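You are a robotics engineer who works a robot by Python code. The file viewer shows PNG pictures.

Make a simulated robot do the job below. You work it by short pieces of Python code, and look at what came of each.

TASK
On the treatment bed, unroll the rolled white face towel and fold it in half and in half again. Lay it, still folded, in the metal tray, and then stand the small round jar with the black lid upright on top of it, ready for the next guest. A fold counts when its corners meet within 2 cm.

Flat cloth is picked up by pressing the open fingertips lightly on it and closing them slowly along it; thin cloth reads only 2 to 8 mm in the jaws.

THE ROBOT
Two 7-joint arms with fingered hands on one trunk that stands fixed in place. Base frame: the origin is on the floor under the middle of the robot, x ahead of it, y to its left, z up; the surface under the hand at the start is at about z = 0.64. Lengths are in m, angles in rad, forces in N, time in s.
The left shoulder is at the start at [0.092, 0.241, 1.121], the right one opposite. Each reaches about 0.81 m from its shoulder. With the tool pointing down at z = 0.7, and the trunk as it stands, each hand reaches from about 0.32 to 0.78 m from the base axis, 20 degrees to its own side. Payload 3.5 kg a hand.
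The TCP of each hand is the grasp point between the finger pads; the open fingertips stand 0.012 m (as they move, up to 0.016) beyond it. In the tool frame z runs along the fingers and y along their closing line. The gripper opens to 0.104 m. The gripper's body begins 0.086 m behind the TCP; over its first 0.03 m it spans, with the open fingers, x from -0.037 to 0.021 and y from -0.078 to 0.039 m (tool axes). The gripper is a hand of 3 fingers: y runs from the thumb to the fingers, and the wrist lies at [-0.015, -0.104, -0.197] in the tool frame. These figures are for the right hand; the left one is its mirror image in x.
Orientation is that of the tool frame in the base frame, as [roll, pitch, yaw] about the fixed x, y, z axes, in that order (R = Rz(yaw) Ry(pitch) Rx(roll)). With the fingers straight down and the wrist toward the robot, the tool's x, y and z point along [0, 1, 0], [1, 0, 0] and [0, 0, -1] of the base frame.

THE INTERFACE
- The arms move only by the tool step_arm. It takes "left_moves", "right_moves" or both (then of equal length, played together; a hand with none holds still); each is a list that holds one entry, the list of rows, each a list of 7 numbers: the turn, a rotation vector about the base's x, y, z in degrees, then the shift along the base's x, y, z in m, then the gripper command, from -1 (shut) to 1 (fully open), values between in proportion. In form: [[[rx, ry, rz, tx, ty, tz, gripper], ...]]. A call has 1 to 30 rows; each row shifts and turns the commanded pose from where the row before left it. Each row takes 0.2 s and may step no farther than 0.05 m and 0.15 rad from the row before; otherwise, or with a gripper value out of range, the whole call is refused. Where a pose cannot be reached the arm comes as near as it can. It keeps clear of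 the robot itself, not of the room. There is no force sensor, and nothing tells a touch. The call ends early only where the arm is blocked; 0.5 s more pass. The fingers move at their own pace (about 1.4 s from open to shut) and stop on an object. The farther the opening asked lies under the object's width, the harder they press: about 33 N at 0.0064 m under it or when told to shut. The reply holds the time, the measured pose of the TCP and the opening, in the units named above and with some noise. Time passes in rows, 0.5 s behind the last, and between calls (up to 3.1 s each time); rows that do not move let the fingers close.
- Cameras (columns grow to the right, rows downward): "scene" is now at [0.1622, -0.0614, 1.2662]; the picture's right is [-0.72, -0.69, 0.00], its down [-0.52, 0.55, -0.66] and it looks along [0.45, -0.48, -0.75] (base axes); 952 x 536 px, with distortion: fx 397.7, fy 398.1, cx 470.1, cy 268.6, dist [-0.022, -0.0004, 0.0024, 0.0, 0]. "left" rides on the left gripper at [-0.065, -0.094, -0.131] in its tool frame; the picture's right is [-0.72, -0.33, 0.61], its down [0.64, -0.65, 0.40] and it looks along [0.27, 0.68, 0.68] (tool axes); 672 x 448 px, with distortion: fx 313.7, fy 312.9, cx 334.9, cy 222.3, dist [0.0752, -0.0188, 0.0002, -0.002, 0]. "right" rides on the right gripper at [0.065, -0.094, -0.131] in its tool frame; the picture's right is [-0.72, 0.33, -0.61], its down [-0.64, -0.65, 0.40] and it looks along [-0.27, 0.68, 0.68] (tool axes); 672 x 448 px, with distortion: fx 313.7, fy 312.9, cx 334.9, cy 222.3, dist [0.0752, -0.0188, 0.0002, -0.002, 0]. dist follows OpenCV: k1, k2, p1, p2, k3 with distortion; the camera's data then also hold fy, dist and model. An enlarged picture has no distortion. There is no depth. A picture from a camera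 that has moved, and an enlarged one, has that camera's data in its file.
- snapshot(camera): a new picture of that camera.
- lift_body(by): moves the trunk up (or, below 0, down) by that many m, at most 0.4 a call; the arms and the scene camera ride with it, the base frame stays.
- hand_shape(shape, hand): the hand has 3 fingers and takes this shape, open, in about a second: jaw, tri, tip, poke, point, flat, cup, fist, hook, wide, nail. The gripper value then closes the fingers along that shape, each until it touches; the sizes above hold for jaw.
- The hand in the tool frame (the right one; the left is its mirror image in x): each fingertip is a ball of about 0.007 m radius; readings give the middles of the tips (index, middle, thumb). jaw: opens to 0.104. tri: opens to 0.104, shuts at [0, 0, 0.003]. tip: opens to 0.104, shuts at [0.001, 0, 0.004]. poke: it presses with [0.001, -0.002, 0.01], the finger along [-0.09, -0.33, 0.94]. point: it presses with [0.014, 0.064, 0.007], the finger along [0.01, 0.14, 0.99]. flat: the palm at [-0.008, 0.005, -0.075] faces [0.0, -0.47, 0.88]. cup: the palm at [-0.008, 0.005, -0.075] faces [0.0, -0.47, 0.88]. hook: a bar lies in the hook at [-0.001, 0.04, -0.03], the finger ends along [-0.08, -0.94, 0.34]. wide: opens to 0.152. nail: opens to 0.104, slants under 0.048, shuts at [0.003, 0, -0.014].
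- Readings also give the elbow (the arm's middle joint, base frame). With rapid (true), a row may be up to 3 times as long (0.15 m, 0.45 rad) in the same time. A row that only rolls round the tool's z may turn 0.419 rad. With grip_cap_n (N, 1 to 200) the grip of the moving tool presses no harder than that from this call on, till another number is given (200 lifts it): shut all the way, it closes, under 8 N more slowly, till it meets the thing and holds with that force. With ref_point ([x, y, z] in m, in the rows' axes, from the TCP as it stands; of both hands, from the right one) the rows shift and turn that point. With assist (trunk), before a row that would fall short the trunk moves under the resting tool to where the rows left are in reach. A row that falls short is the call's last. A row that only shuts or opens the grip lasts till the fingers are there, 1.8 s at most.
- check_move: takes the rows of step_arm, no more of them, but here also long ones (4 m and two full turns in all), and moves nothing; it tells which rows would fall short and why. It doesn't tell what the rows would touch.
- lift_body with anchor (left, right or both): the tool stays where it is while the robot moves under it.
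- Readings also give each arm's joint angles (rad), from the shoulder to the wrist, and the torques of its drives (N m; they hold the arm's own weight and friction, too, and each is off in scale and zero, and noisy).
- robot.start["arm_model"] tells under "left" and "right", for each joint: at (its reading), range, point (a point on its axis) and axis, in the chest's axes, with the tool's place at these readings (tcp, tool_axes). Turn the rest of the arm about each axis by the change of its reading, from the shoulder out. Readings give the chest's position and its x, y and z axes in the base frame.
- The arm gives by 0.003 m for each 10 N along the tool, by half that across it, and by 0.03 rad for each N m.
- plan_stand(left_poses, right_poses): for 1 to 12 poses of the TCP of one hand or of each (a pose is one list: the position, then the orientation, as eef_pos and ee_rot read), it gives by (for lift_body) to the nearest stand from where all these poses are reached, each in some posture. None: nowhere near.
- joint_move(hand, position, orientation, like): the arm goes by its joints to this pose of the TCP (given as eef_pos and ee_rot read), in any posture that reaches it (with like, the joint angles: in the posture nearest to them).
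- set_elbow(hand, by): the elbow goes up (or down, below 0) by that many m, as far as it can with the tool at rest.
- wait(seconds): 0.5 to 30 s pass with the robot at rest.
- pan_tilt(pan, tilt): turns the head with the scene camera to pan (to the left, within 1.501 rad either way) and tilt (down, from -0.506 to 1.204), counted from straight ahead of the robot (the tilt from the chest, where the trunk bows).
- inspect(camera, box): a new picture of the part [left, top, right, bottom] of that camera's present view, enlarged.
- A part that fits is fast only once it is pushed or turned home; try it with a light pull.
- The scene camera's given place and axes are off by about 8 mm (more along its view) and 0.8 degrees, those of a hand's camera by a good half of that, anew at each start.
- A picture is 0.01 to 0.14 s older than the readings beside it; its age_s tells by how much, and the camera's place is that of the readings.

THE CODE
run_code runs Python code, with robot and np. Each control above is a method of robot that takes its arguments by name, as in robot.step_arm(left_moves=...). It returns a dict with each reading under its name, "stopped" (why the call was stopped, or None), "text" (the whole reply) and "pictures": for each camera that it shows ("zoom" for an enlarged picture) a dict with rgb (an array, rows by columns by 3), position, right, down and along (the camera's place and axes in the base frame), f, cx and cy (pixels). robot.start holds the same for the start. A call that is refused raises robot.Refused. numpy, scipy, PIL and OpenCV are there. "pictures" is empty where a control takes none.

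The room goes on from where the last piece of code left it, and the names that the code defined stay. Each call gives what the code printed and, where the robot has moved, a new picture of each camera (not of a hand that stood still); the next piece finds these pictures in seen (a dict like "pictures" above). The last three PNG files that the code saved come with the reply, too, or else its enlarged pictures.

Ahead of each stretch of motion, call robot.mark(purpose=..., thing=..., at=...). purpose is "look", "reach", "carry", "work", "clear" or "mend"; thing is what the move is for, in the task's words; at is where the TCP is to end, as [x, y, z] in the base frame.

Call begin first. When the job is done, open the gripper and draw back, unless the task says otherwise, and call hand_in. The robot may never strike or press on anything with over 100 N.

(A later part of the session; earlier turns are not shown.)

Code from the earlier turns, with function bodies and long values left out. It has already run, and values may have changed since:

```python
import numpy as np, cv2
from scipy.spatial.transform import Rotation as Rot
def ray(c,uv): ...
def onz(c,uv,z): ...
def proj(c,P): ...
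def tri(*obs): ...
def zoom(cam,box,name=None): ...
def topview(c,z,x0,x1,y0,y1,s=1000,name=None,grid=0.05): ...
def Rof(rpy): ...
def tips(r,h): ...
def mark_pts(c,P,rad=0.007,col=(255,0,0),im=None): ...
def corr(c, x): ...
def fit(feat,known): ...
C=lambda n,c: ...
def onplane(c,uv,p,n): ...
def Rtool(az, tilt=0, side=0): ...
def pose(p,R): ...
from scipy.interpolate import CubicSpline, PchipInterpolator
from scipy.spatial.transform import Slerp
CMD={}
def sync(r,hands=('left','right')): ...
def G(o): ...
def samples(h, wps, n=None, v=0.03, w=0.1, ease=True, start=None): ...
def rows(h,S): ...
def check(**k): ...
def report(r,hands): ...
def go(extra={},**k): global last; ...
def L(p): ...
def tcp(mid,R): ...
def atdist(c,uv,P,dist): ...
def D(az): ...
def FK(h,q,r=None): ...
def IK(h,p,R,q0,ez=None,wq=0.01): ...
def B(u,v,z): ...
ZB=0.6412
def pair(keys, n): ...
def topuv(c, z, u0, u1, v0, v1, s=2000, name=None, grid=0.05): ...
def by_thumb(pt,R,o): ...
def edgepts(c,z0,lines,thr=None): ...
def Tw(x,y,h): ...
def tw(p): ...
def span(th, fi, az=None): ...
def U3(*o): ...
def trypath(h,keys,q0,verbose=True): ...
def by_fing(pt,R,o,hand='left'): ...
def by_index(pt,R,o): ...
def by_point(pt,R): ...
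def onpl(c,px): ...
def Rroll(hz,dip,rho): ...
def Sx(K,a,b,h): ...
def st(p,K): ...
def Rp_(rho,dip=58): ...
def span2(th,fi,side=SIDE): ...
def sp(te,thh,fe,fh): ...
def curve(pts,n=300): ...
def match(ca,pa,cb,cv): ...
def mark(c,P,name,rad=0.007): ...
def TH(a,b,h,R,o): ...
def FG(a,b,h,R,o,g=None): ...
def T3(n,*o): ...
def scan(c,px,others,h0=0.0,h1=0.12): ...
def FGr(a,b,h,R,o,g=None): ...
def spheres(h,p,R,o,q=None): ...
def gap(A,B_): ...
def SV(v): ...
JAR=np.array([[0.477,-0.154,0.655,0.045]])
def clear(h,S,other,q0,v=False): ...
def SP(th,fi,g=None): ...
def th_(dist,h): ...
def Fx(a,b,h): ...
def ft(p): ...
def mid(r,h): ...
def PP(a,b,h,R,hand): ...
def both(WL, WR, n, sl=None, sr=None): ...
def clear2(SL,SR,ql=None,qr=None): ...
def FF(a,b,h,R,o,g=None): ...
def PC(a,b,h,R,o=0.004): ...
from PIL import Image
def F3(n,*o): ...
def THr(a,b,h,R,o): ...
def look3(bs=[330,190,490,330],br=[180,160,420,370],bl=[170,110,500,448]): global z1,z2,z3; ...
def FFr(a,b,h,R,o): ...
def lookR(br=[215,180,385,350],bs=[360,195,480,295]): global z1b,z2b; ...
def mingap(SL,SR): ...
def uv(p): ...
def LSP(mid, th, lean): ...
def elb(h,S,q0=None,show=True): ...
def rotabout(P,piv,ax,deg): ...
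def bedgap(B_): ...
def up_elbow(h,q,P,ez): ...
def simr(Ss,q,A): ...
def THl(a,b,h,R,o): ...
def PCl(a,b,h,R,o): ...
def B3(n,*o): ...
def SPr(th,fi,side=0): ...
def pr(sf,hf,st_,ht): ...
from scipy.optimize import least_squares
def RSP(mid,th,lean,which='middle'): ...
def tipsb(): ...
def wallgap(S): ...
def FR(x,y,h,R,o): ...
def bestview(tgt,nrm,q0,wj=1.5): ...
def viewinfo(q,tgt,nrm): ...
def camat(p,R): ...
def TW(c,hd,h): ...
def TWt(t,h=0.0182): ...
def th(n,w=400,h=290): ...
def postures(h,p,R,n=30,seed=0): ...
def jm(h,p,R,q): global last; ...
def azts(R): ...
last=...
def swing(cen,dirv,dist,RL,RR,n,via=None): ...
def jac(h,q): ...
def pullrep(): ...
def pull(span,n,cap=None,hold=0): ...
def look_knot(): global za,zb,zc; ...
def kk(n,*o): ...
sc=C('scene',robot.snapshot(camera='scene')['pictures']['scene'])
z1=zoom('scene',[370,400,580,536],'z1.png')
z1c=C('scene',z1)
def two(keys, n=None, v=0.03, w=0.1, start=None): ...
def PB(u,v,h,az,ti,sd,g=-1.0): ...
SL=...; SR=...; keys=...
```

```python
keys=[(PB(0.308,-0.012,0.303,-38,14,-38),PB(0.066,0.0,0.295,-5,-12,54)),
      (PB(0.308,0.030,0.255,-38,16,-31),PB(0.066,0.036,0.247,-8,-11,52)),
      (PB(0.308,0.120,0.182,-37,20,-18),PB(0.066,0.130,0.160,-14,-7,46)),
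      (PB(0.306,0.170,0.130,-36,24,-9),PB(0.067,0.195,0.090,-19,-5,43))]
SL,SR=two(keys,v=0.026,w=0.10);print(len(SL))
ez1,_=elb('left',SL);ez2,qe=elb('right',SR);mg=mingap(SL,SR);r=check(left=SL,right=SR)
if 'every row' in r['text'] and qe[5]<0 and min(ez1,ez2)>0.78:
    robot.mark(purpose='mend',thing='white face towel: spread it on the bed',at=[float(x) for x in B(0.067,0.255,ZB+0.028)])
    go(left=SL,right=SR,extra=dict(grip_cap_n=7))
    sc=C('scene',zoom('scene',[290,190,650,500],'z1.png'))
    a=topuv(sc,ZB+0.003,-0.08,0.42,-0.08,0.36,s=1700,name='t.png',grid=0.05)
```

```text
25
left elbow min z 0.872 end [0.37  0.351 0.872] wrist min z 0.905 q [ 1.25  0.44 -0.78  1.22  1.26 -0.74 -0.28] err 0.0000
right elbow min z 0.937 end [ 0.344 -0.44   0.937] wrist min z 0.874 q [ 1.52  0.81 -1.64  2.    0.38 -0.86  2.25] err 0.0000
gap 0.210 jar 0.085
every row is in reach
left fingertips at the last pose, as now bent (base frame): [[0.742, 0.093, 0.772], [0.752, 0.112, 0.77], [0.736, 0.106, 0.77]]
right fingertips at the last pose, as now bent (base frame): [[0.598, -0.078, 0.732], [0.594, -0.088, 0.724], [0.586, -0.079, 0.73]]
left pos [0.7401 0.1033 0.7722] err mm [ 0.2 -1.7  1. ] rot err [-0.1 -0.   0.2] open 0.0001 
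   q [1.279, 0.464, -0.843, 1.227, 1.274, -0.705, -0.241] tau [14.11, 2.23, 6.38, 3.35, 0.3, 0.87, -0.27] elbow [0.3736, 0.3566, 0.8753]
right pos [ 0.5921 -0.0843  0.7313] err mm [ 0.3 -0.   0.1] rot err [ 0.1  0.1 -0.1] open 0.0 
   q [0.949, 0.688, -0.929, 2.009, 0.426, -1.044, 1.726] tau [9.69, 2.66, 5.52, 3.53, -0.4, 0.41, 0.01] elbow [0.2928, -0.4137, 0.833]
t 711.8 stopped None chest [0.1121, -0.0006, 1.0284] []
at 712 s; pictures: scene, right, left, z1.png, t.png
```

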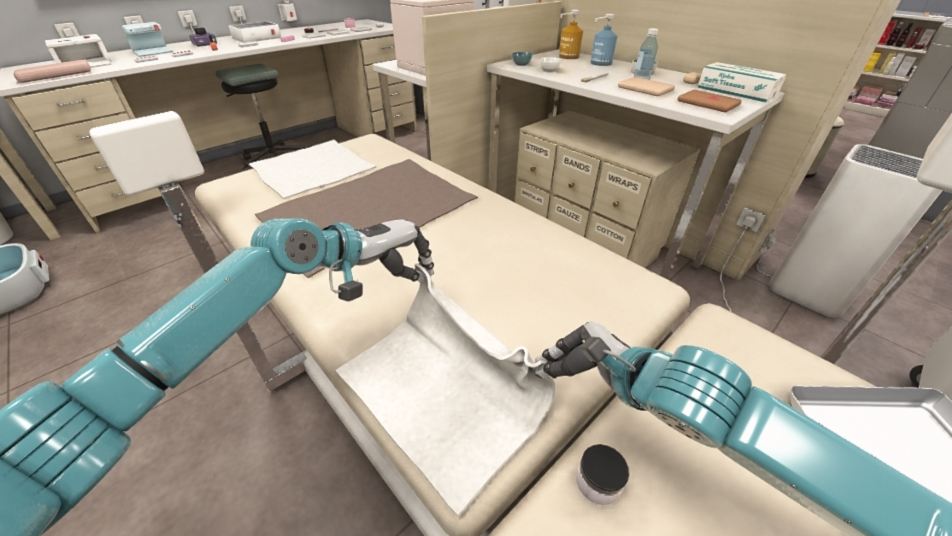

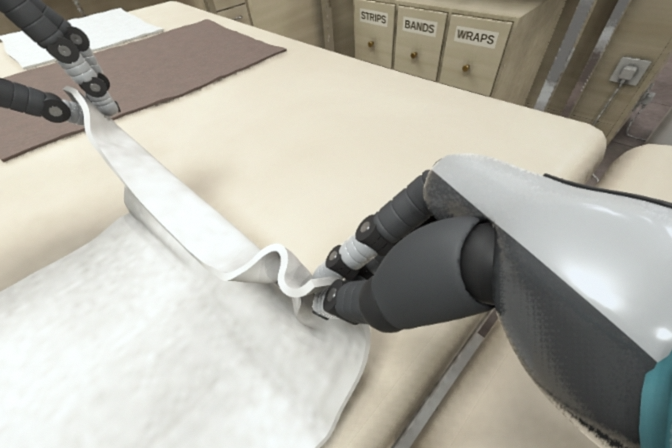

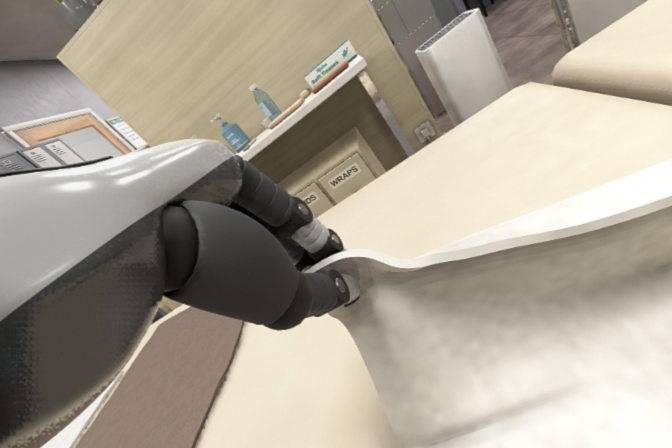

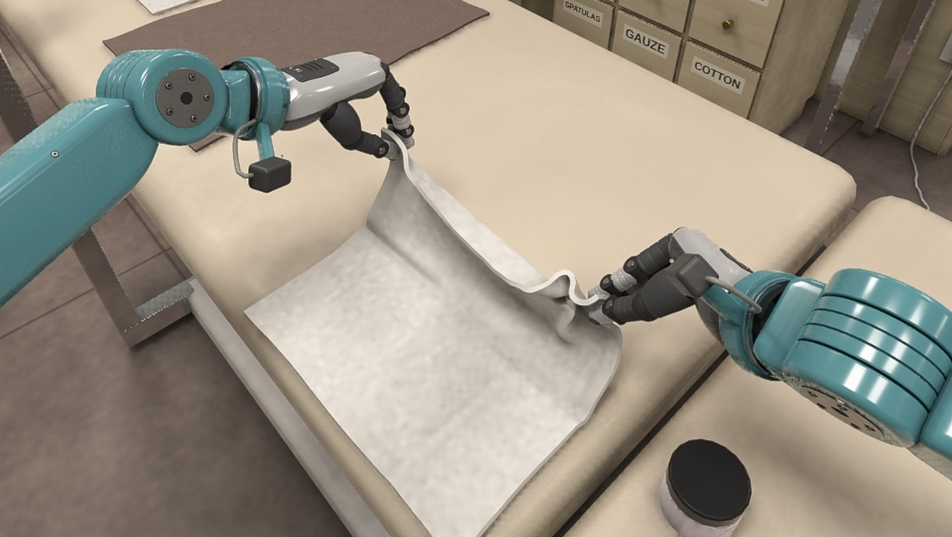

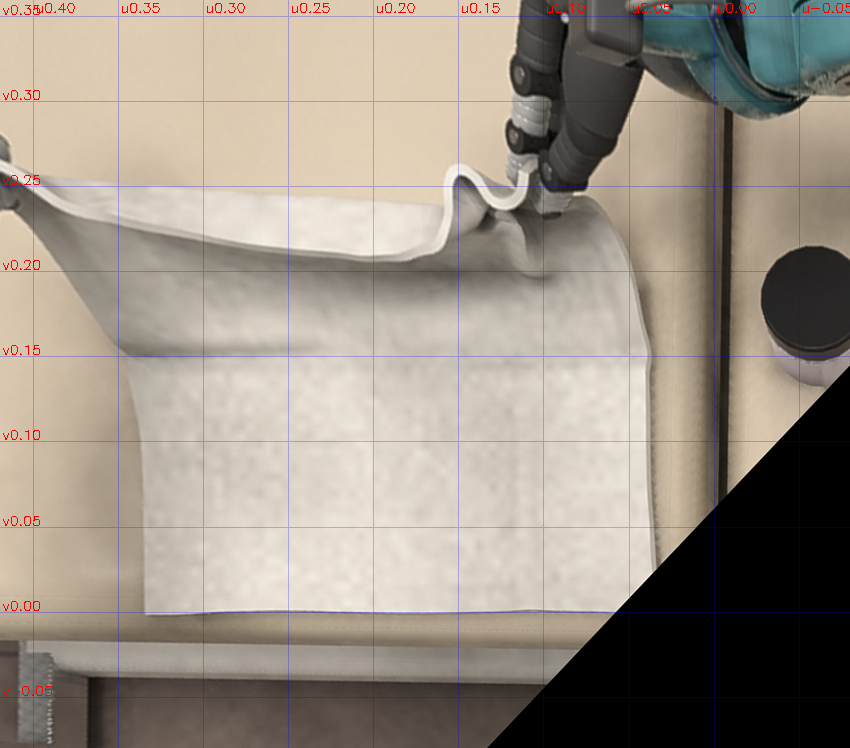

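```python
keys=[(PB(0.305,0.200,0.112,-36,26,-7),PB(0.067,0.235,0.052,-21,-8,42)),(PB(0.305,0.218,0.098,-36,27,-6),PB(0.066,0.256,0.027,-22,-12,42))]
SL,SR=two(keys,v=0.016);p_,R_,_=SR[-1]
S2=samples('right',[(p_-0.002*R_[:,2],R_,G(0.016))],n=3,ease=False,start=SR[-1])
S2+=samples('right',[(p_-0.028*R_[:,2],R_,G(0.026)),PB(0.060,0.258,0.075,10,-2,22,G(0.03)),PB(0.085,0.258,0.062,44,4,2,G(0.03))],v=0.016,w=0.12,start=S2[-1])
SR+=S2;SL+=[SL[-1]]*len(S2);print(len(SR))
ez1,_=elb('left',SL);ez2,qe=elb('right',SR);mg=mingap(SL,SR);r=check(left=SL,right=SR)
q=np.array(last['right_joint angles']);Q=[]
for s1 in SR: q,e_,el=IK('right',s1[0],s1[1],q);Q.append(q)
print(np.array(Q)[::3].round(2))
```

```text
27
left elbow min z 0.873 end [0.386 0.306 0.873] wrist min z 0.865 q [ 1.3   0.29 -0.85  0.96  1.31 -0.56 -0.45] err 0.0000
right elbow min z 0.832 end [ 0.365 -0.392  0.903] wrist min z 0.823 q [ 1.38  0.61 -1.22  1.47  1.18 -0.86  0.03] err 0.0000
gap 0.157 jar 0.071
every row is in reach
left fingertips at the last pose, as now bent (base frame): [[0.776, 0.06, 0.739], [0.786, 0.075, 0.738], [0.769, 0.073, 0.734]]
right fingertips at the last pose, as now bent (base frame): [[0.647, -0.107, 0.699], [0.661, -0.119, 0.698], [0.644, -0.121, 0.699]]
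[[ 0.95  0.69 -0.93  1.98  0.43 -1.03  1.72]
 [ 0.96  0.69 -0.94  1.83  0.5  -0.93  1.66]
 [ 0.98  0.67 -0.95  1.68  0.62 -0.85  1.58]
 [ 0.98  0.68 -0.95  1.68  0.62 -0.85  1.58]
 [ 0.99  0.74 -0.93  1.73  0.68 -0.87  1.57]
 [ 1.13  0.76 -1.01  1.71  0.85 -0.89  1.22]
 [ 1.26  0.72 -1.09  1.65  0.99 -0.93  0.85]
 [ 1.33  0.68 -1.15  1.59  1.07 -0.9   0.49]
 [ 1.37  0.63 -1.21  1.5   1.16 -0.86  0.12]]
at 712 s; pictures: scene
```

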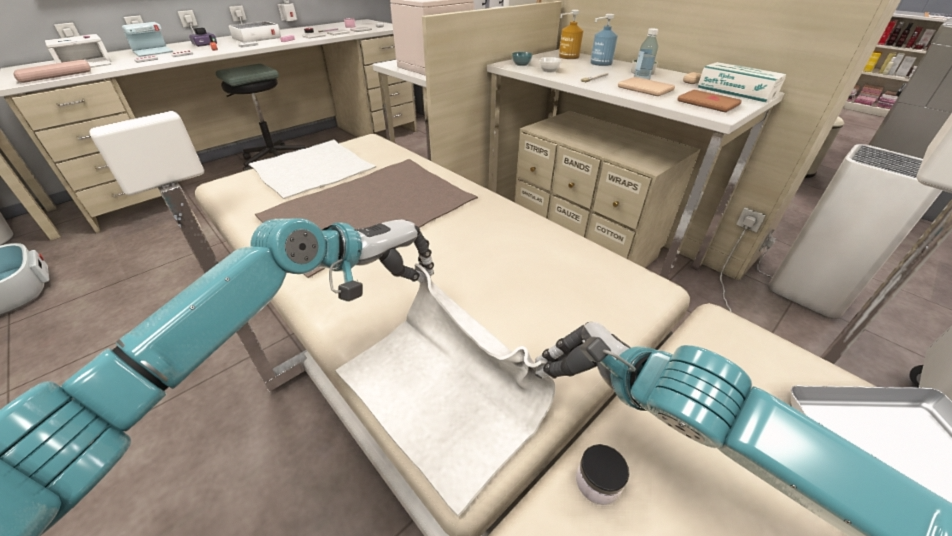

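```python
n1=len(SR)-len(S2)
robot.mark(purpose='mend',thing='white face towel: spread it on the bed',at=[float(x) for x in SR[n1-1][0]])
go(left=SL[:n1],right=SR[:n1])
sc=C('scene',zoom('scene',[400,230,620,420],'z1.png'))
zb=C('right',zoom('right',[180,190,420,390],'z2.png'))
```

```text
left pos [0.7735 0.0721 0.7408] err mm [-0.2  1.1  1.6] rot err [ 0.2 -0.2  0.4] open 0.0001 
   q [1.292, 0.297, -0.852, 0.979, 1.279, -0.562, -0.414] tau [14.78, 1.12, 5.59, 3.1, 0.16, 1.1, -0.3] elbow [0.3865, 0.3076, 0.8702]
right pos [ 0.6352 -0.1287  0.6695] err mm [ 0.2 -1.3  1.3] rot err [ 0.2 -0.3  0.1] open 0.0 
   q [0.977, 0.682, -0.955, 1.686, 0.616, -0.841, 1.595] tau [10.42, 3.02, 5.22, 2.87, -0.34, 0.23, -0.02] elbow [0.2983, -0.4135, 0.8318]
t 713.8 stopped None chest [0.1128, 0.0, 1.0276] []
at 714 s; pictures: scene, right, left, z1.png, z2.png
```

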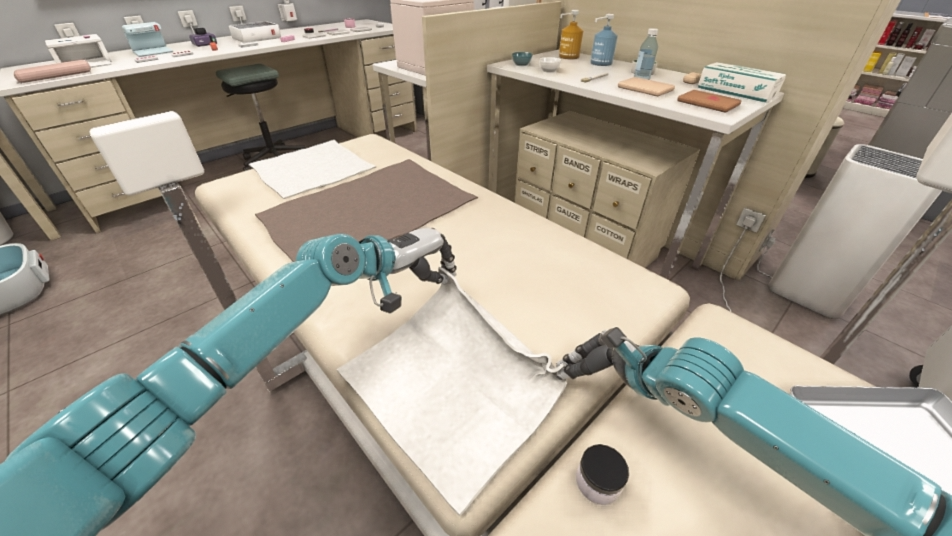

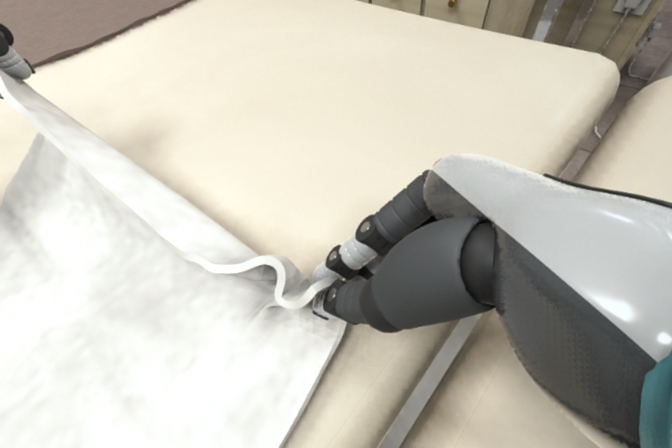

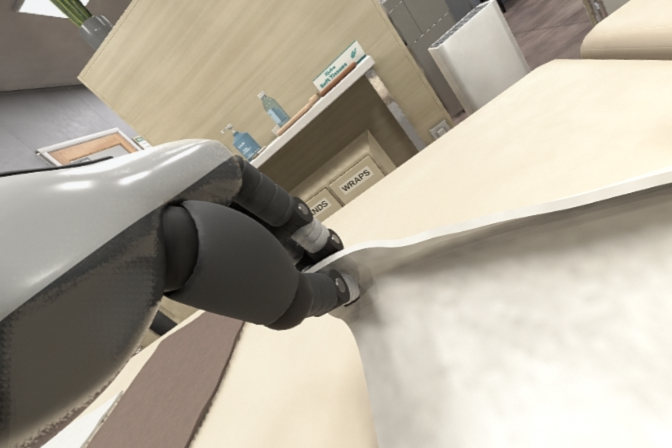

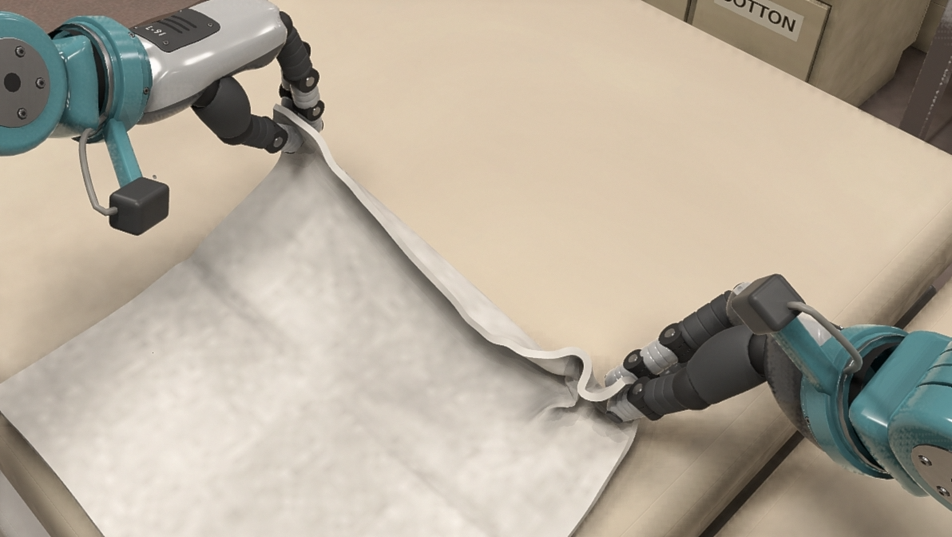

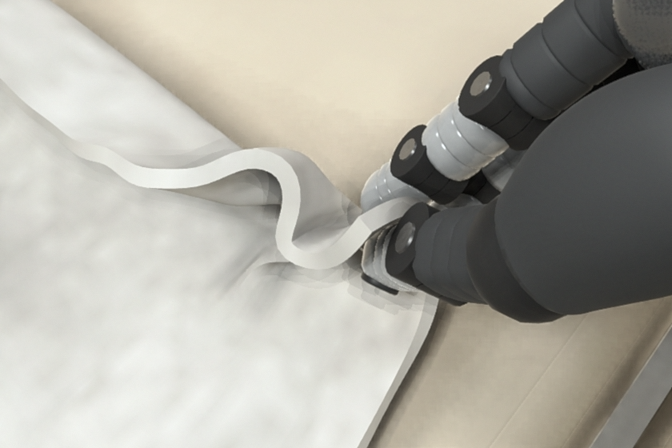

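```python
print([uv(t).round(4) for t in tips(last,'right')])
def TB(u,v,h,az,ti,sd,o,hand='right'):
    R=Rtool(az,ti,sd);return (by_thumb(B(u,v,ZB+h),R,o),R,G(o))
th_=uv(tips(last,'right')[2])
wp=[TB(th_[0],th_[1],th_[2]-0.001,-22,-2,38,0.02),TB(th_[0]+0.004,th_[1]+0.008,0.022,-22,10,30,0.05),TB(th_[0]+0.010,th_[1]+0.030,0.016,-18,14,24,0.056)]
S=samples('right',wp,v=0.012,w=0.09)
S+=samples('right',[TB(th_[0]+0.004,th_[1]+0.030,0.05,-5,10,18,0.05),PB(0.085,0.262,0.070,44,4,2,G(0.03))],v=0.016,w=0.12,start=S[-1])
print(len(S));ez2,qe=elb('right',S);r=check(right=S);mg=mingap([CMD['left']]*len(S),S)
if 'every row' in r['text'] and ez2>0.77 and qe[5]<0:
    robot.mark(purpose='mend',thing='white face towel: snag',at=[float(x) for x in S[-1][0]])
    go(right=S)
    sc=C('scene',zoom('scene',[400,230,620,420],'z1.png'))
    zb=C('right',zoom('right',[240,220,480,440],'z2.png'))
```

```text
[array([0.0741, 0.2573, 0.0289]), array([0.0617, 0.2606, 0.0162]), array([0.0636, 0.2487, 0.0265])]
21
right elbow min z 0.823 end [ 0.371 -0.397  0.921] wrist min z 0.812 q [ 1.46  0.64 -1.32  1.48  1.24 -0.81  0.05] err 0.0000
every row is in reach
right fingertips at the last pose, as now bent (base frame): [[0.65, -0.11, 0.707], [0.663, -0.122, 0.706], [0.647, -0.124, 0.707]]
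gap 0.158 jar 0.061
right pos [ 0.6523 -0.1184  0.7109] err mm [-0.2 -0.5 -0.3] rot err [ 0.1 -0.2 -0.2] open 0.0308 
   q [1.491, 0.644, -1.367, 1.482, 1.25, -0.784, 0.066] tau [14.44, 0.66, 6.61, 1.74, 0.06, 0.61, 0.06] elbow [0.3731, -0.3996, 0.9265]
t 718.5 stopped None chest [0.1129, -0.0001, 1.0273] []
at 719 s; pictures: scene, right, z1.png, z2.png
```

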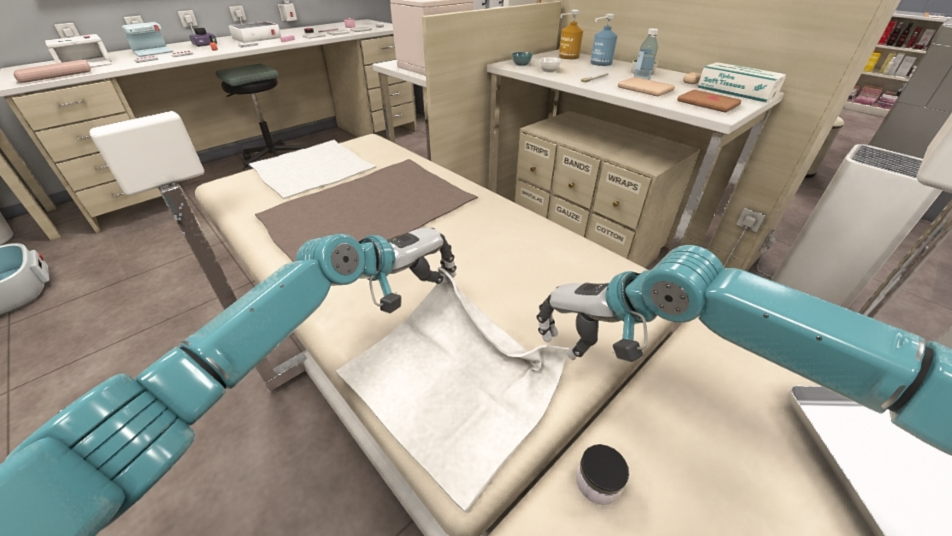

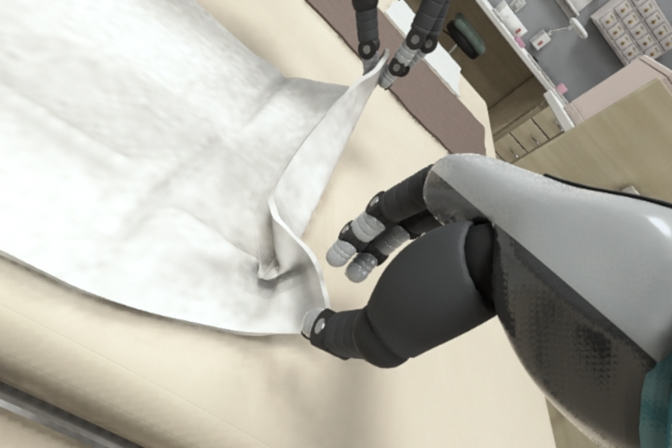

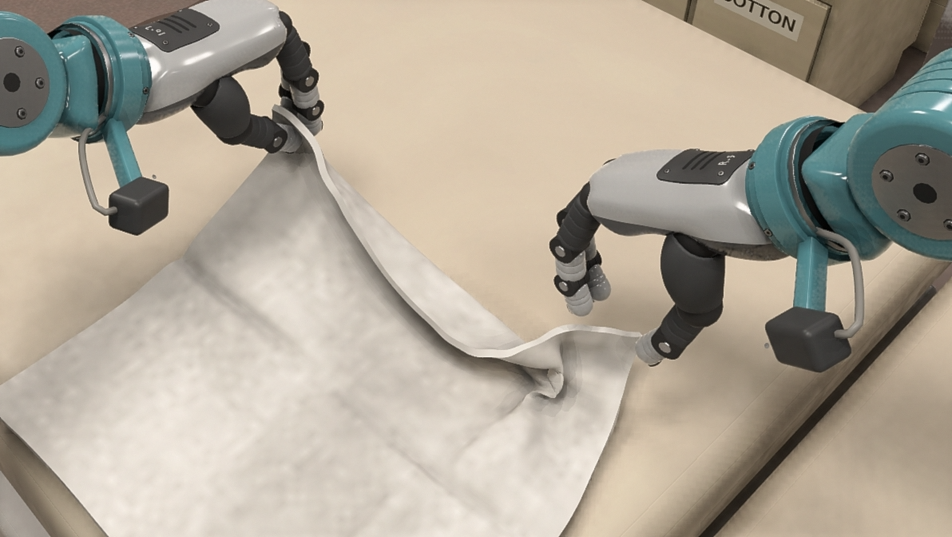

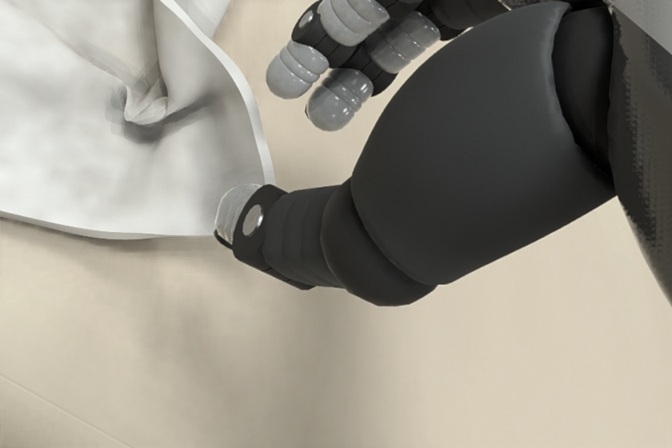

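```python
def enh(k_,nm,p=(2,98),up=1):
    a=k_['rgb'].astype(float);lo,hi=np.percentile(a,p);im=Image.fromarray(np.clip((a-lo)/(hi-lo)*255,0,255).astype(np.uint8));im.resize((int(im.width*up),int(im.height*up)),Image.BICUBIC).save(nm)
ka=C('scene',zoom('scene',[505,335,580,390]));kb=C('right',zoom('right',[220,190,340,320]))
enh(ka,'z1.png');enh(kb,'z2.png')
```

```text
at 719 s; pictures: z1.png, z2.png
```

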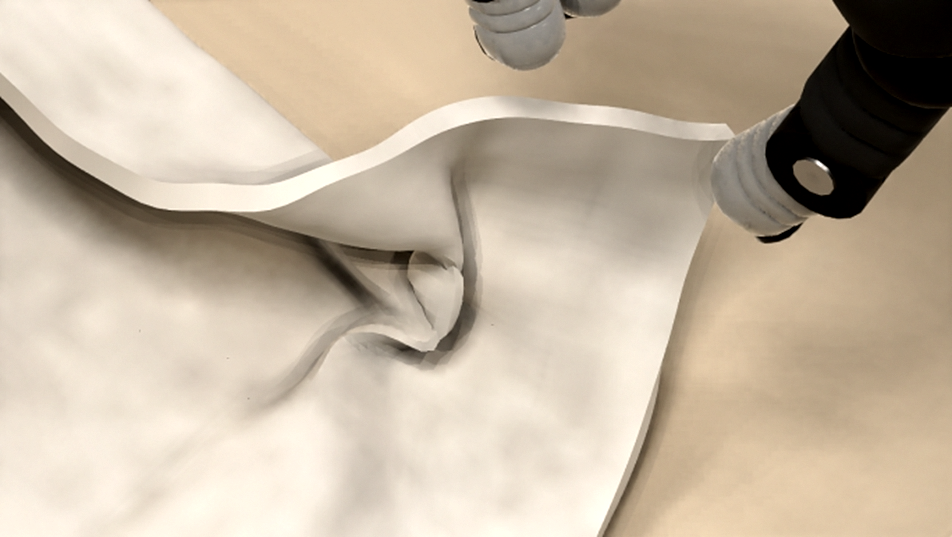

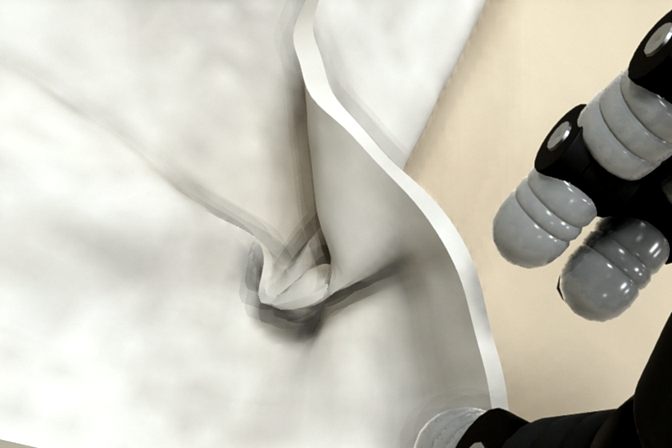

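```python
def U3(n,*o):
    P,er=tri(*o);print(n,uv(P).round(4),er);return P
Vp=U3('V end',(ka,(415,254)),(kb,(324,265)))
U3('ridge far',(ka,(455,268)),(kb,(331,285)))
U3('ridge near',(ka,(430,347)),(kb,(265,302)))
U3('ridge bend',(ka,(335,335)),(kb,(255,240)))
U3('edge low',(ka,(170,200)),(kb,(303,50)))
U3('edge crest',(ka,(505,105)),(kb,(445,230)))
cv1=curve([(0,85),(60,140),(150,195),(260,200),(370,160),(440,120),(505,106),(600,117),(730,131)])
for px in [(305,10),(308,75),(345,118),(400,178),(445,230),(475,300),(495,400)]:
    a=scan(kb,px,[(ka,cv1)],0.0,0.09);print('held edge',px,uv(a[0]).round(4),a[1])
cv2_=curve([(712,210),(680,300),(655,390),(630,470),(600,537)])
rr=C('right',seen['right'])
for px in [(290,334),(260,334),(220,328),(180,321)]:
    a=scan(rr,px,[(ka,cv2_)],0.0,0.09);print('side edge',px,uv(a[0]).round(4),a[1])
```

```text
V end [0.1092 0.242  0.0211] [0.0002, 0.0002]
ridge far [0.1026 0.2435 0.0243] [0.0011, 0.0011]
ridge near [0.1009 0.2374 0.0095] [0.0006, 0.0006]
ridge bend [0.1146 0.2299 0.0057] [0.0002, 0.0002]
edge low [0.1386 0.2122 0.0354] [0.0006, 0.0006]
edge crest [0.1007 0.2475 0.062 ] [0.0002, 0.0002]
held edge (305, 10) [0.1006 0.2042 0.083 ] 0.0001
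held edge (308, 75) [0.135  0.2163 0.035 ] 0.0
held edge (345, 118) [0.1135 0.2235 0.055 ] 0.0
held edge (400, 178) [0.1105 0.238  0.0545] 0.0001
held edge (445, 230) [0.0949 0.2449 0.0685] 0.0
held edge (475, 300) [0.1141 0.2701 0.0345] 0.0017
held edge (495, 400) [0.1208 0.2998 0.0005] 0.0002
side edge (290, 334) [0.0758 0.2726 0.016 ] 0.0
side edge (260, 334) [0.0691 0.2566 0.008 ] 0.0001
side edge (220, 328) [0.0604 0.2329 0.006 ] 0.0
side edge (180, 321) [0.0417 0.2089 0.0355] 0.0085
at 719 s; pictures: none, as the robot has not moved
```

```python
def MB(u,v,h,az,ti,sd,o,xo=0.003):
    R=Rtool(az,ti,sd);return (B(u,v,ZB+h)-R@np.array([xo,0,0.0035]),R,G(o))
wp=[MB(0.098,0.205,0.066,46,2,-12,0.03),MB(0.104,0.186,0.030,46,0,-24,0.028),MB(0.106,0.210,0.019,46,0,-26,0.027),MB(0.106,0.238,0.018,46,0,-18,0.027),MB(0.106,0.250,0.0155,46,0,-8,0.027)]
S=samples('right',wp,v=0.014,w=0.09)
print(len(S));ez2,qe=elb('right',S);r=check(right=S);mg=mingap([CMD['left']]*len(S),S)
if 'every row' in r['text'] and ez2>0.77 and qe[5]<0 and mg>0.02:
    robot.mark(purpose='mend',thing='white face towel: snag',at=[float(x) for x in S[-1][0]])
    go(right=S);print([uv(t).round(4) for t in tips(last,'right')])
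    ka=C('scene',zoom('scene',[495,325,590,400]));kb=C('right',zoom('right',[270,200,420,360]))
    enh(ka,'z1.png');enh(kb,'z2.png')
```

```text
17
right elbow min z 0.897 end [ 0.388 -0.36   0.912] wrist min z 0.849 q [ 1.47  0.5  -1.47  1.39  0.99 -0.79  0.17] err 0.0000
every row is in reach
right fingertips at the last pose, as now bent (base frame): [[0.671, -0.077, 0.656], [0.683, -0.088, 0.658], [0.645, -0.112, 0.657]]
gap 0.092 jar 0.068
right pos [ 0.659  -0.0974  0.6601] err mm [-1.3 -1.3 -0.5] rot err [0.3 0.  0.2] open 0.0283 
   q [1.499, 0.504, -1.511, 1.391, 1.004, -0.757, 0.183] tau [14.11, -0.12, 5.97, 1.02, -0.19, 0.46, 0.08] elbow [0.389, -0.36, 0.9144]
t 722.4 stopped None chest [0.1128, -0.0001, 1.0276] []
[array([0.1242, 0.2466, 0.0146]), array([0.1258, 0.2632, 0.0159]), array([0.0829, 0.252 , 0.0158])]
at 722 s; pictures: scene, right, z1.png, z2.png
```

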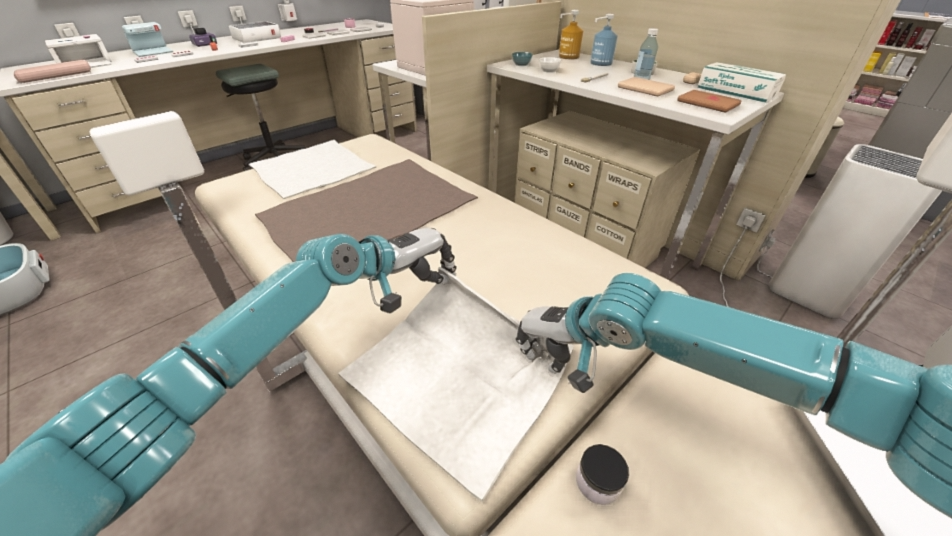

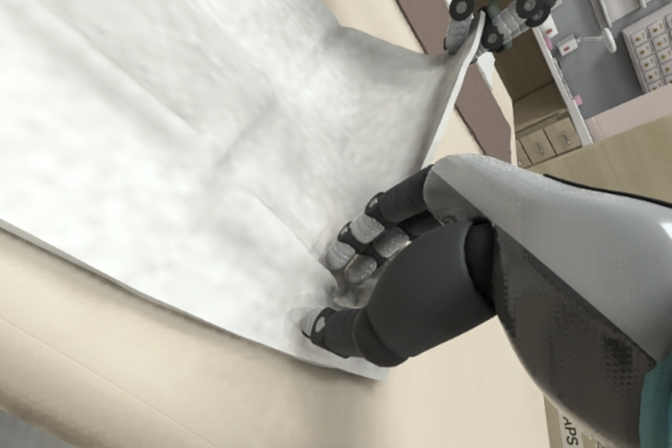

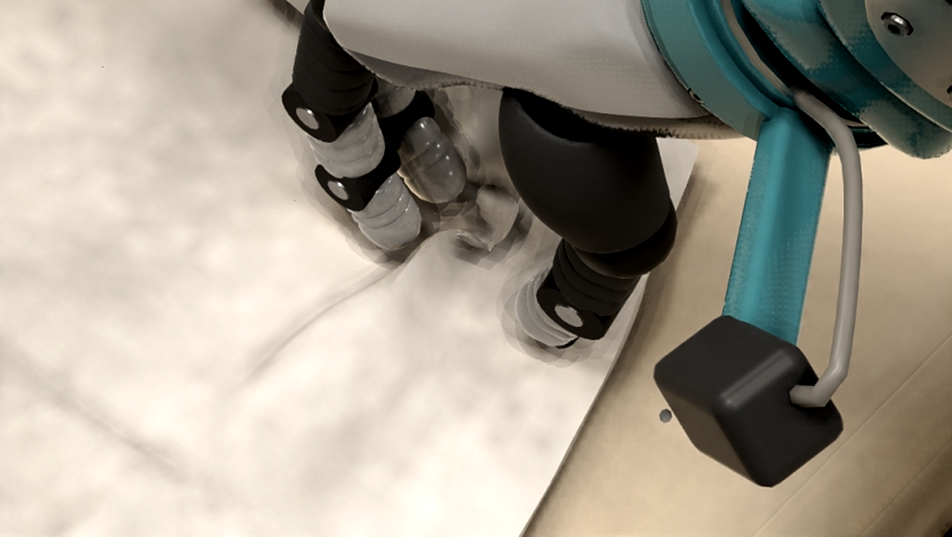

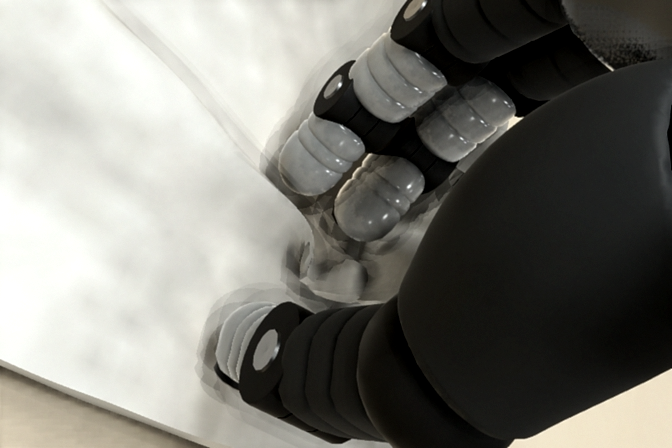

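```python
ka=C('scene',zoom('scene',[528,340,566,372]));kb=C('right',zoom('right',[315,265,385,320]))
enh(ka,'z1.png',(5,90));enh(kb,'z2.png',(10,90))
```

```text
at 722 s; pictures: z1.png, z2.png
```

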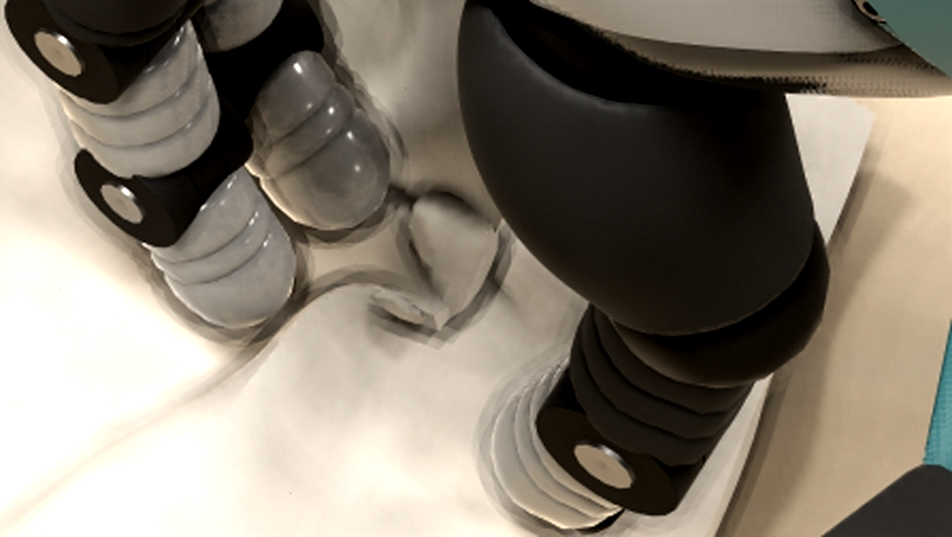

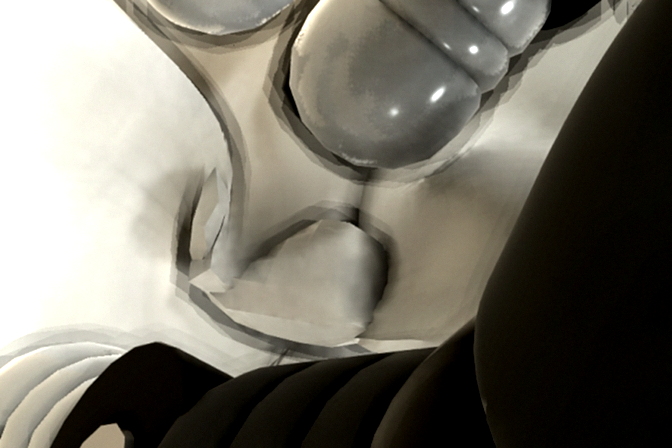

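```python
Vp=U3('V end',(ka,(425,197)),(kb,(345,222)))
U3('near corner',(ka,(440,326)),(kb,(192,285)))
U3('far ridge',(ka,(497,230)),(kb,(358,343)))
U3('ridge bend',(ka,(335,285)),(kb,(210,105)))
U3('index',(ka,(232,268)),(kb,(210,-55)));U3('middle',(ka,(328,172)),(kb,(378,80)))
print([uv(t).round(4) for t in tips(last,'right')])
sc=C('scene',seen['scene'])
for nm,px in [('K3',(482,498)),('K1',(339,373))]: print(nm,uv(onz(sc,px,ZB+0.004)).round(4))
rr=C('right',seen['right']);print('K4',uv(onz(rr,(385,379),ZB+0.004)).round(4));U3('K4',(rr,(385,379)),(ka,(872,105)))
```

```text
V end [0.1168 0.2708 0.0146] [0.0006, 0.0006]
near corner [0.1067 0.2628 0.009 ] [0.0004, 0.0004]
far ridge [0.1071 0.2721 0.0175] [0.0004, 0.0004]
ridge bend [0.1168 0.2558 0.0127] [0.0001, 0.0001]
index [0.1253 0.248  0.0151] [0.0004, 0.0004]
middle [0.1249 0.2641 0.0187] [0.0006, 0.0006]
[array([0.1242, 0.2466, 0.0146]), array([0.1258, 0.2632, 0.0159]), array([0.0829, 0.252 , 0.0158])]
K3 [0.0273 0.0361 0.004 ]
K1 [0.3241 0.     0.004 ]
K4 [0.0951 0.3292 0.004 ]
K4 [0.0925 0.3247 0.008 ] [0.0003, 0.0003]
at 722 s; pictures: none, as the robot has not moved
```

```python
def SPB(th,fi,sd=0,xo=0.006):
    # thumb centre and index centre in bed coordinates (u,v,h)
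    Th=B(th[0],th[1],ZB+th[2]);M=B(fi[0],fi[1],ZB+fi[2]);d=M-Th
    def res(x): return Rtool(x[0],x[1],sd)@np.array([xo,x[2]+0.0140,0.001])-d
    x=least_squares(res,[np.degrees(np.arctan2(d[1],d[0])),0,np.linalg.norm(d)-0.014],x_scale=[10,10,0.02]).x
    R=Rtool(x[0],x[1],sd);return (by_thumb(Th,R,x[2]),R,G(x[2]))
wp=[SPB((0.085,0.256,0.023),(0.126,0.249,0.023),-5),SPB((0.092,0.275,0.023),(0.135,0.267,0.023),0),SPB((0.092,0.2755,0.0125),(0.135,0.2675,0.0112),0),SPB((0.104,0.2755,0.0122),(0.1345,0.2675,0.0110),0)]
print([azts(w[1]) for w in wp],[round((w[2]+1)*0.052,4) for w in wp])
S=samples('right',wp,v=0.006,w=0.06)
print(len(S));ez2,qe=elb('right',S);r=check(right=S)
if 'every row' in r['text']:
    robot.mark(purpose='mend',thing='white face towel: snag',at=[float(x) for x in S[-1][0]])
    go(right=S,extra=dict(grip_cap_n=6));print([uv(t).round(4) for t in tips(last,'right')])
    ka=C('scene',zoom('scene',[528,330,578,372]));kb=C('right',zoom('right',[290,225,400,335]))
    enh(ka,'z1.png',(5,90));enh(kb,'z2.png',(10,90))
```

```text
[array([47.5,  2.1, -5. ]), array([48.7,  1.3, -0. ]), array([48.7, -0.4,  0. ]), array([49.7, -0.4,  0. ])] [0.0271, 0.0293, 0.0293, 0.017]
10
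right elbow min z 0.914 end [ 0.399 -0.336  0.914] wrist min z 0.854 q [ 1.49  0.41 -1.42  1.07  1.44 -0.77 -0.3 ] err 0.0000
every row is in reach
right fingertips at the last pose, as now bent (base frame): [[0.693, -0.083, 0.652], [0.707, -0.093, 0.652], [0.671, -0.118, 0.653]]
right pos [ 0.684  -0.1012  0.6568] err mm [-1.4  0.5  0.5] rot err [ 0.  -0.  -0.1] open 0.0202 
   q [1.494, 0.414, -1.428, 1.072, 1.44, -0.761, -0.295] tau [15.67, 0.74, 5.22, 1.47, 0.06, 0.55, 0.08] elbow [0.401, -0.3364, 0.9136]
t 724.9 stopped None chest [0.1128, -0.0001, 1.0276] []
[array([0.133 , 0.2663, 0.0111]), array([0.135 , 0.2831, 0.0127]), array([0.1035, 0.2743, 0.0129])]
at 725 s; pictures: scene, right, z1.png, z2.png
```

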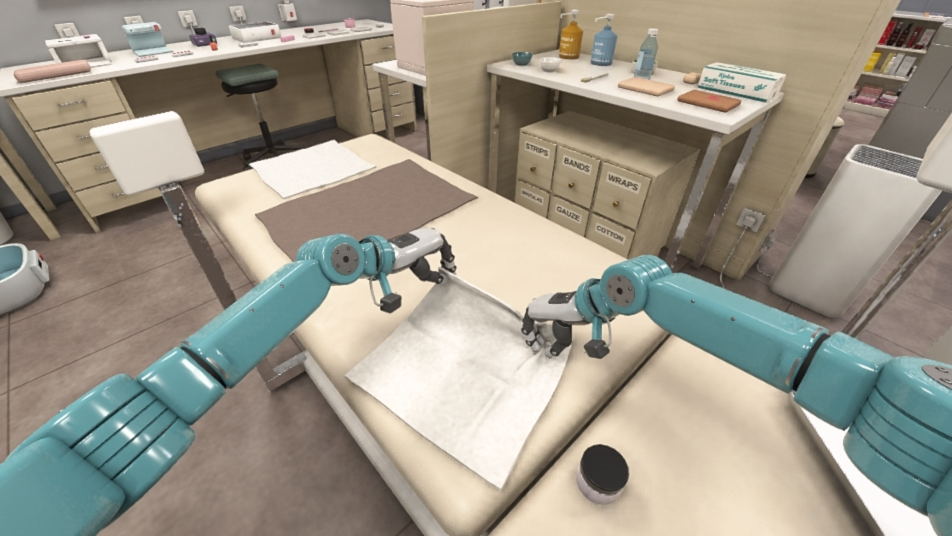

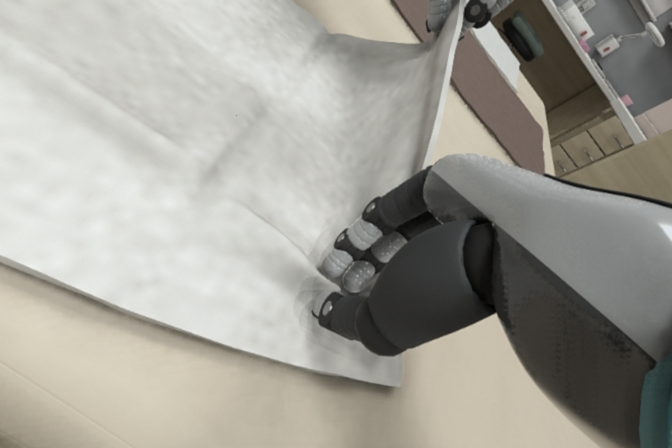

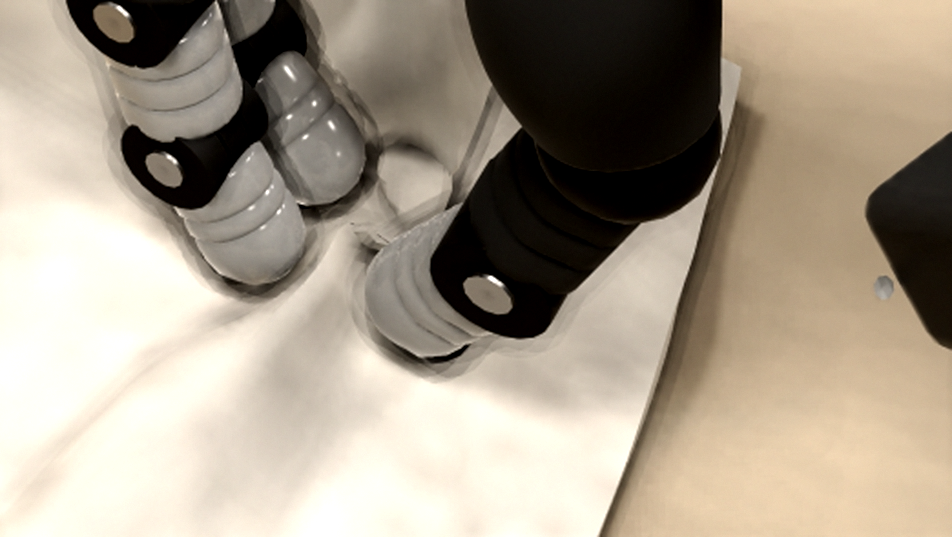

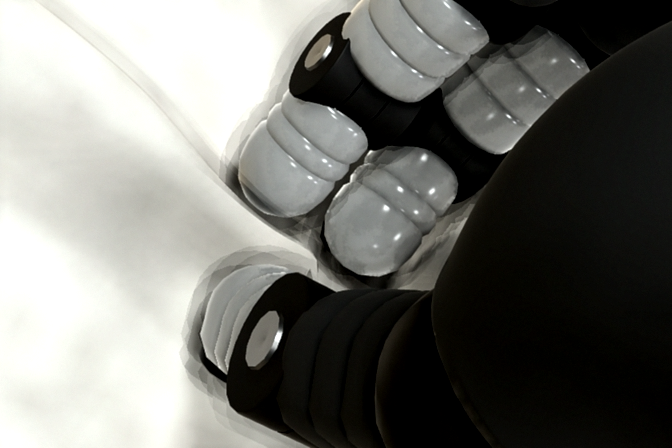

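```python
for h in (0.012,0.016,0.02): print(h,uv(onz(ka,(392,148),ZB+h)).round(4),uv(onz(ka,(450,178),ZB+h)).round(4))
print('check middle',uv(onz(ka,(318,155),ZB+0.0150)).round(4),'index',uv(onz(ka,(250,232),ZB+0.0115)).round(4))
sc=C('scene',seen['scene']);rr=C('right',seen['right'])
for nm,px in [('K3',(501,487)),('K1',(346,377))]: print(nm,uv(onz(sc,px,ZB+0.004)).round(4))
U3('K4',(rr,(401,385)),(ka,(742,66)))
print([uv(onz(rr,p,ZB+0.004)).round(4) for p in[(0,262),(150,325),(300,368)]])
```

```text
0.012 [0.1278 0.2939 0.012 ] [0.1191 0.2954 0.012 ]
0.016 [0.126  0.2908 0.016 ] [0.1174 0.2923 0.016 ]
0.02 [0.1242 0.2878 0.02  ] [0.1156 0.2892 0.02  ]
check middle [0.1326 0.2834 0.015 ] index [0.1321 0.2689 0.0115]
K3 [0.0198 0.0634 0.004 ]
K1 [0.3092 0.0045 0.004 ]
K4 [0.1014 0.3362 0.0174] [0.0001, 0.0001]
[array([0.0451, 0.1669, 0.004 ]), array([0.0551, 0.2158, 0.004 ]), array([0.0786, 0.283 , 0.004 ])]
at 725 s; pictures: none, as the robot has not moved
```

```python
t0=(0.1035,0.2745,0.0105)
wp=[SPB(t0,(0.136,0.266,0.024),0),SPB(t0,(0.144,0.2845,0.025),0),SPB(t0,(0.1435,0.285,0.0108),0)]
S=samples('right',wp,v=0.008,w=0.10)
i1=(0.1435,0.285,0.0106)
wp=[SPB((0.1025,0.276,0.023),i1,0),SPB((0.102,0.301,0.026),i1,0),SPB((0.1035,0.301,0.0122),i1,0)]
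S+=samples('right',wp,v=0.008,w=0.10,start=S[-1])
print(len(S),azts(S[-1][1]));ez2,qe=elb('right',S);r=check(right=S);mg=mingap([CMD['left']]*len(S),S)
if 'every row' in r['text'] and mg>0.02:
    robot.mark(purpose='mend',thing='white face towel: snag',at=[float(x) for x in S[-1][0]])
    go(right=S);print([uv(t).round(4) for t in tips(last,'right')])
    ka=C('scene',zoom('scene',[528,318,582,364]));kb=C('right',zoom('right',[290,230,400,340]))
    enh(ka,'z1.png',(5,90));enh(kb,'z2.png',(10,90))
```

```text
31 [59.8 -0.8  0. ]
right elbow min z 0.804 end [ 0.425 -0.212  0.951] wrist min z 0.800 q [ 1.58 -0.04 -0.61  0.04  1.2  -1.05 -1.23] err 0.0101
every row is in reach
right fingertips at the last pose, as now bent (base frame): [[0.705, -0.099, 0.653], [0.721, -0.106, 0.653], [0.698, -0.122, 0.655]]
gap 0.110 jar 0.042
right pos [ 0.7019 -0.1138  0.6563] err mm [-2.3 -0.6  0.2] rot err [ 0.3  0.3 -2. ] open 0.0278 
   q [1.365, 0.251, -0.941, 0.787, 1.307, -1.026, -0.749] tau [15.58, 0.3, 4.12, 3.08, 0.43, 0.39, 0.0] elbow [0.3962, -0.2922, 0.8868]
t 732.2 stopped None chest [0.1129, -0.0001, 1.0274] []
[array([0.1413, 0.2848, 0.0111]), array([0.1453, 0.3009, 0.0101]), array([0.1007, 0.299 , 0.012 ])]
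at 733 s; pictures: scene, right, z1.png, z2.png
```

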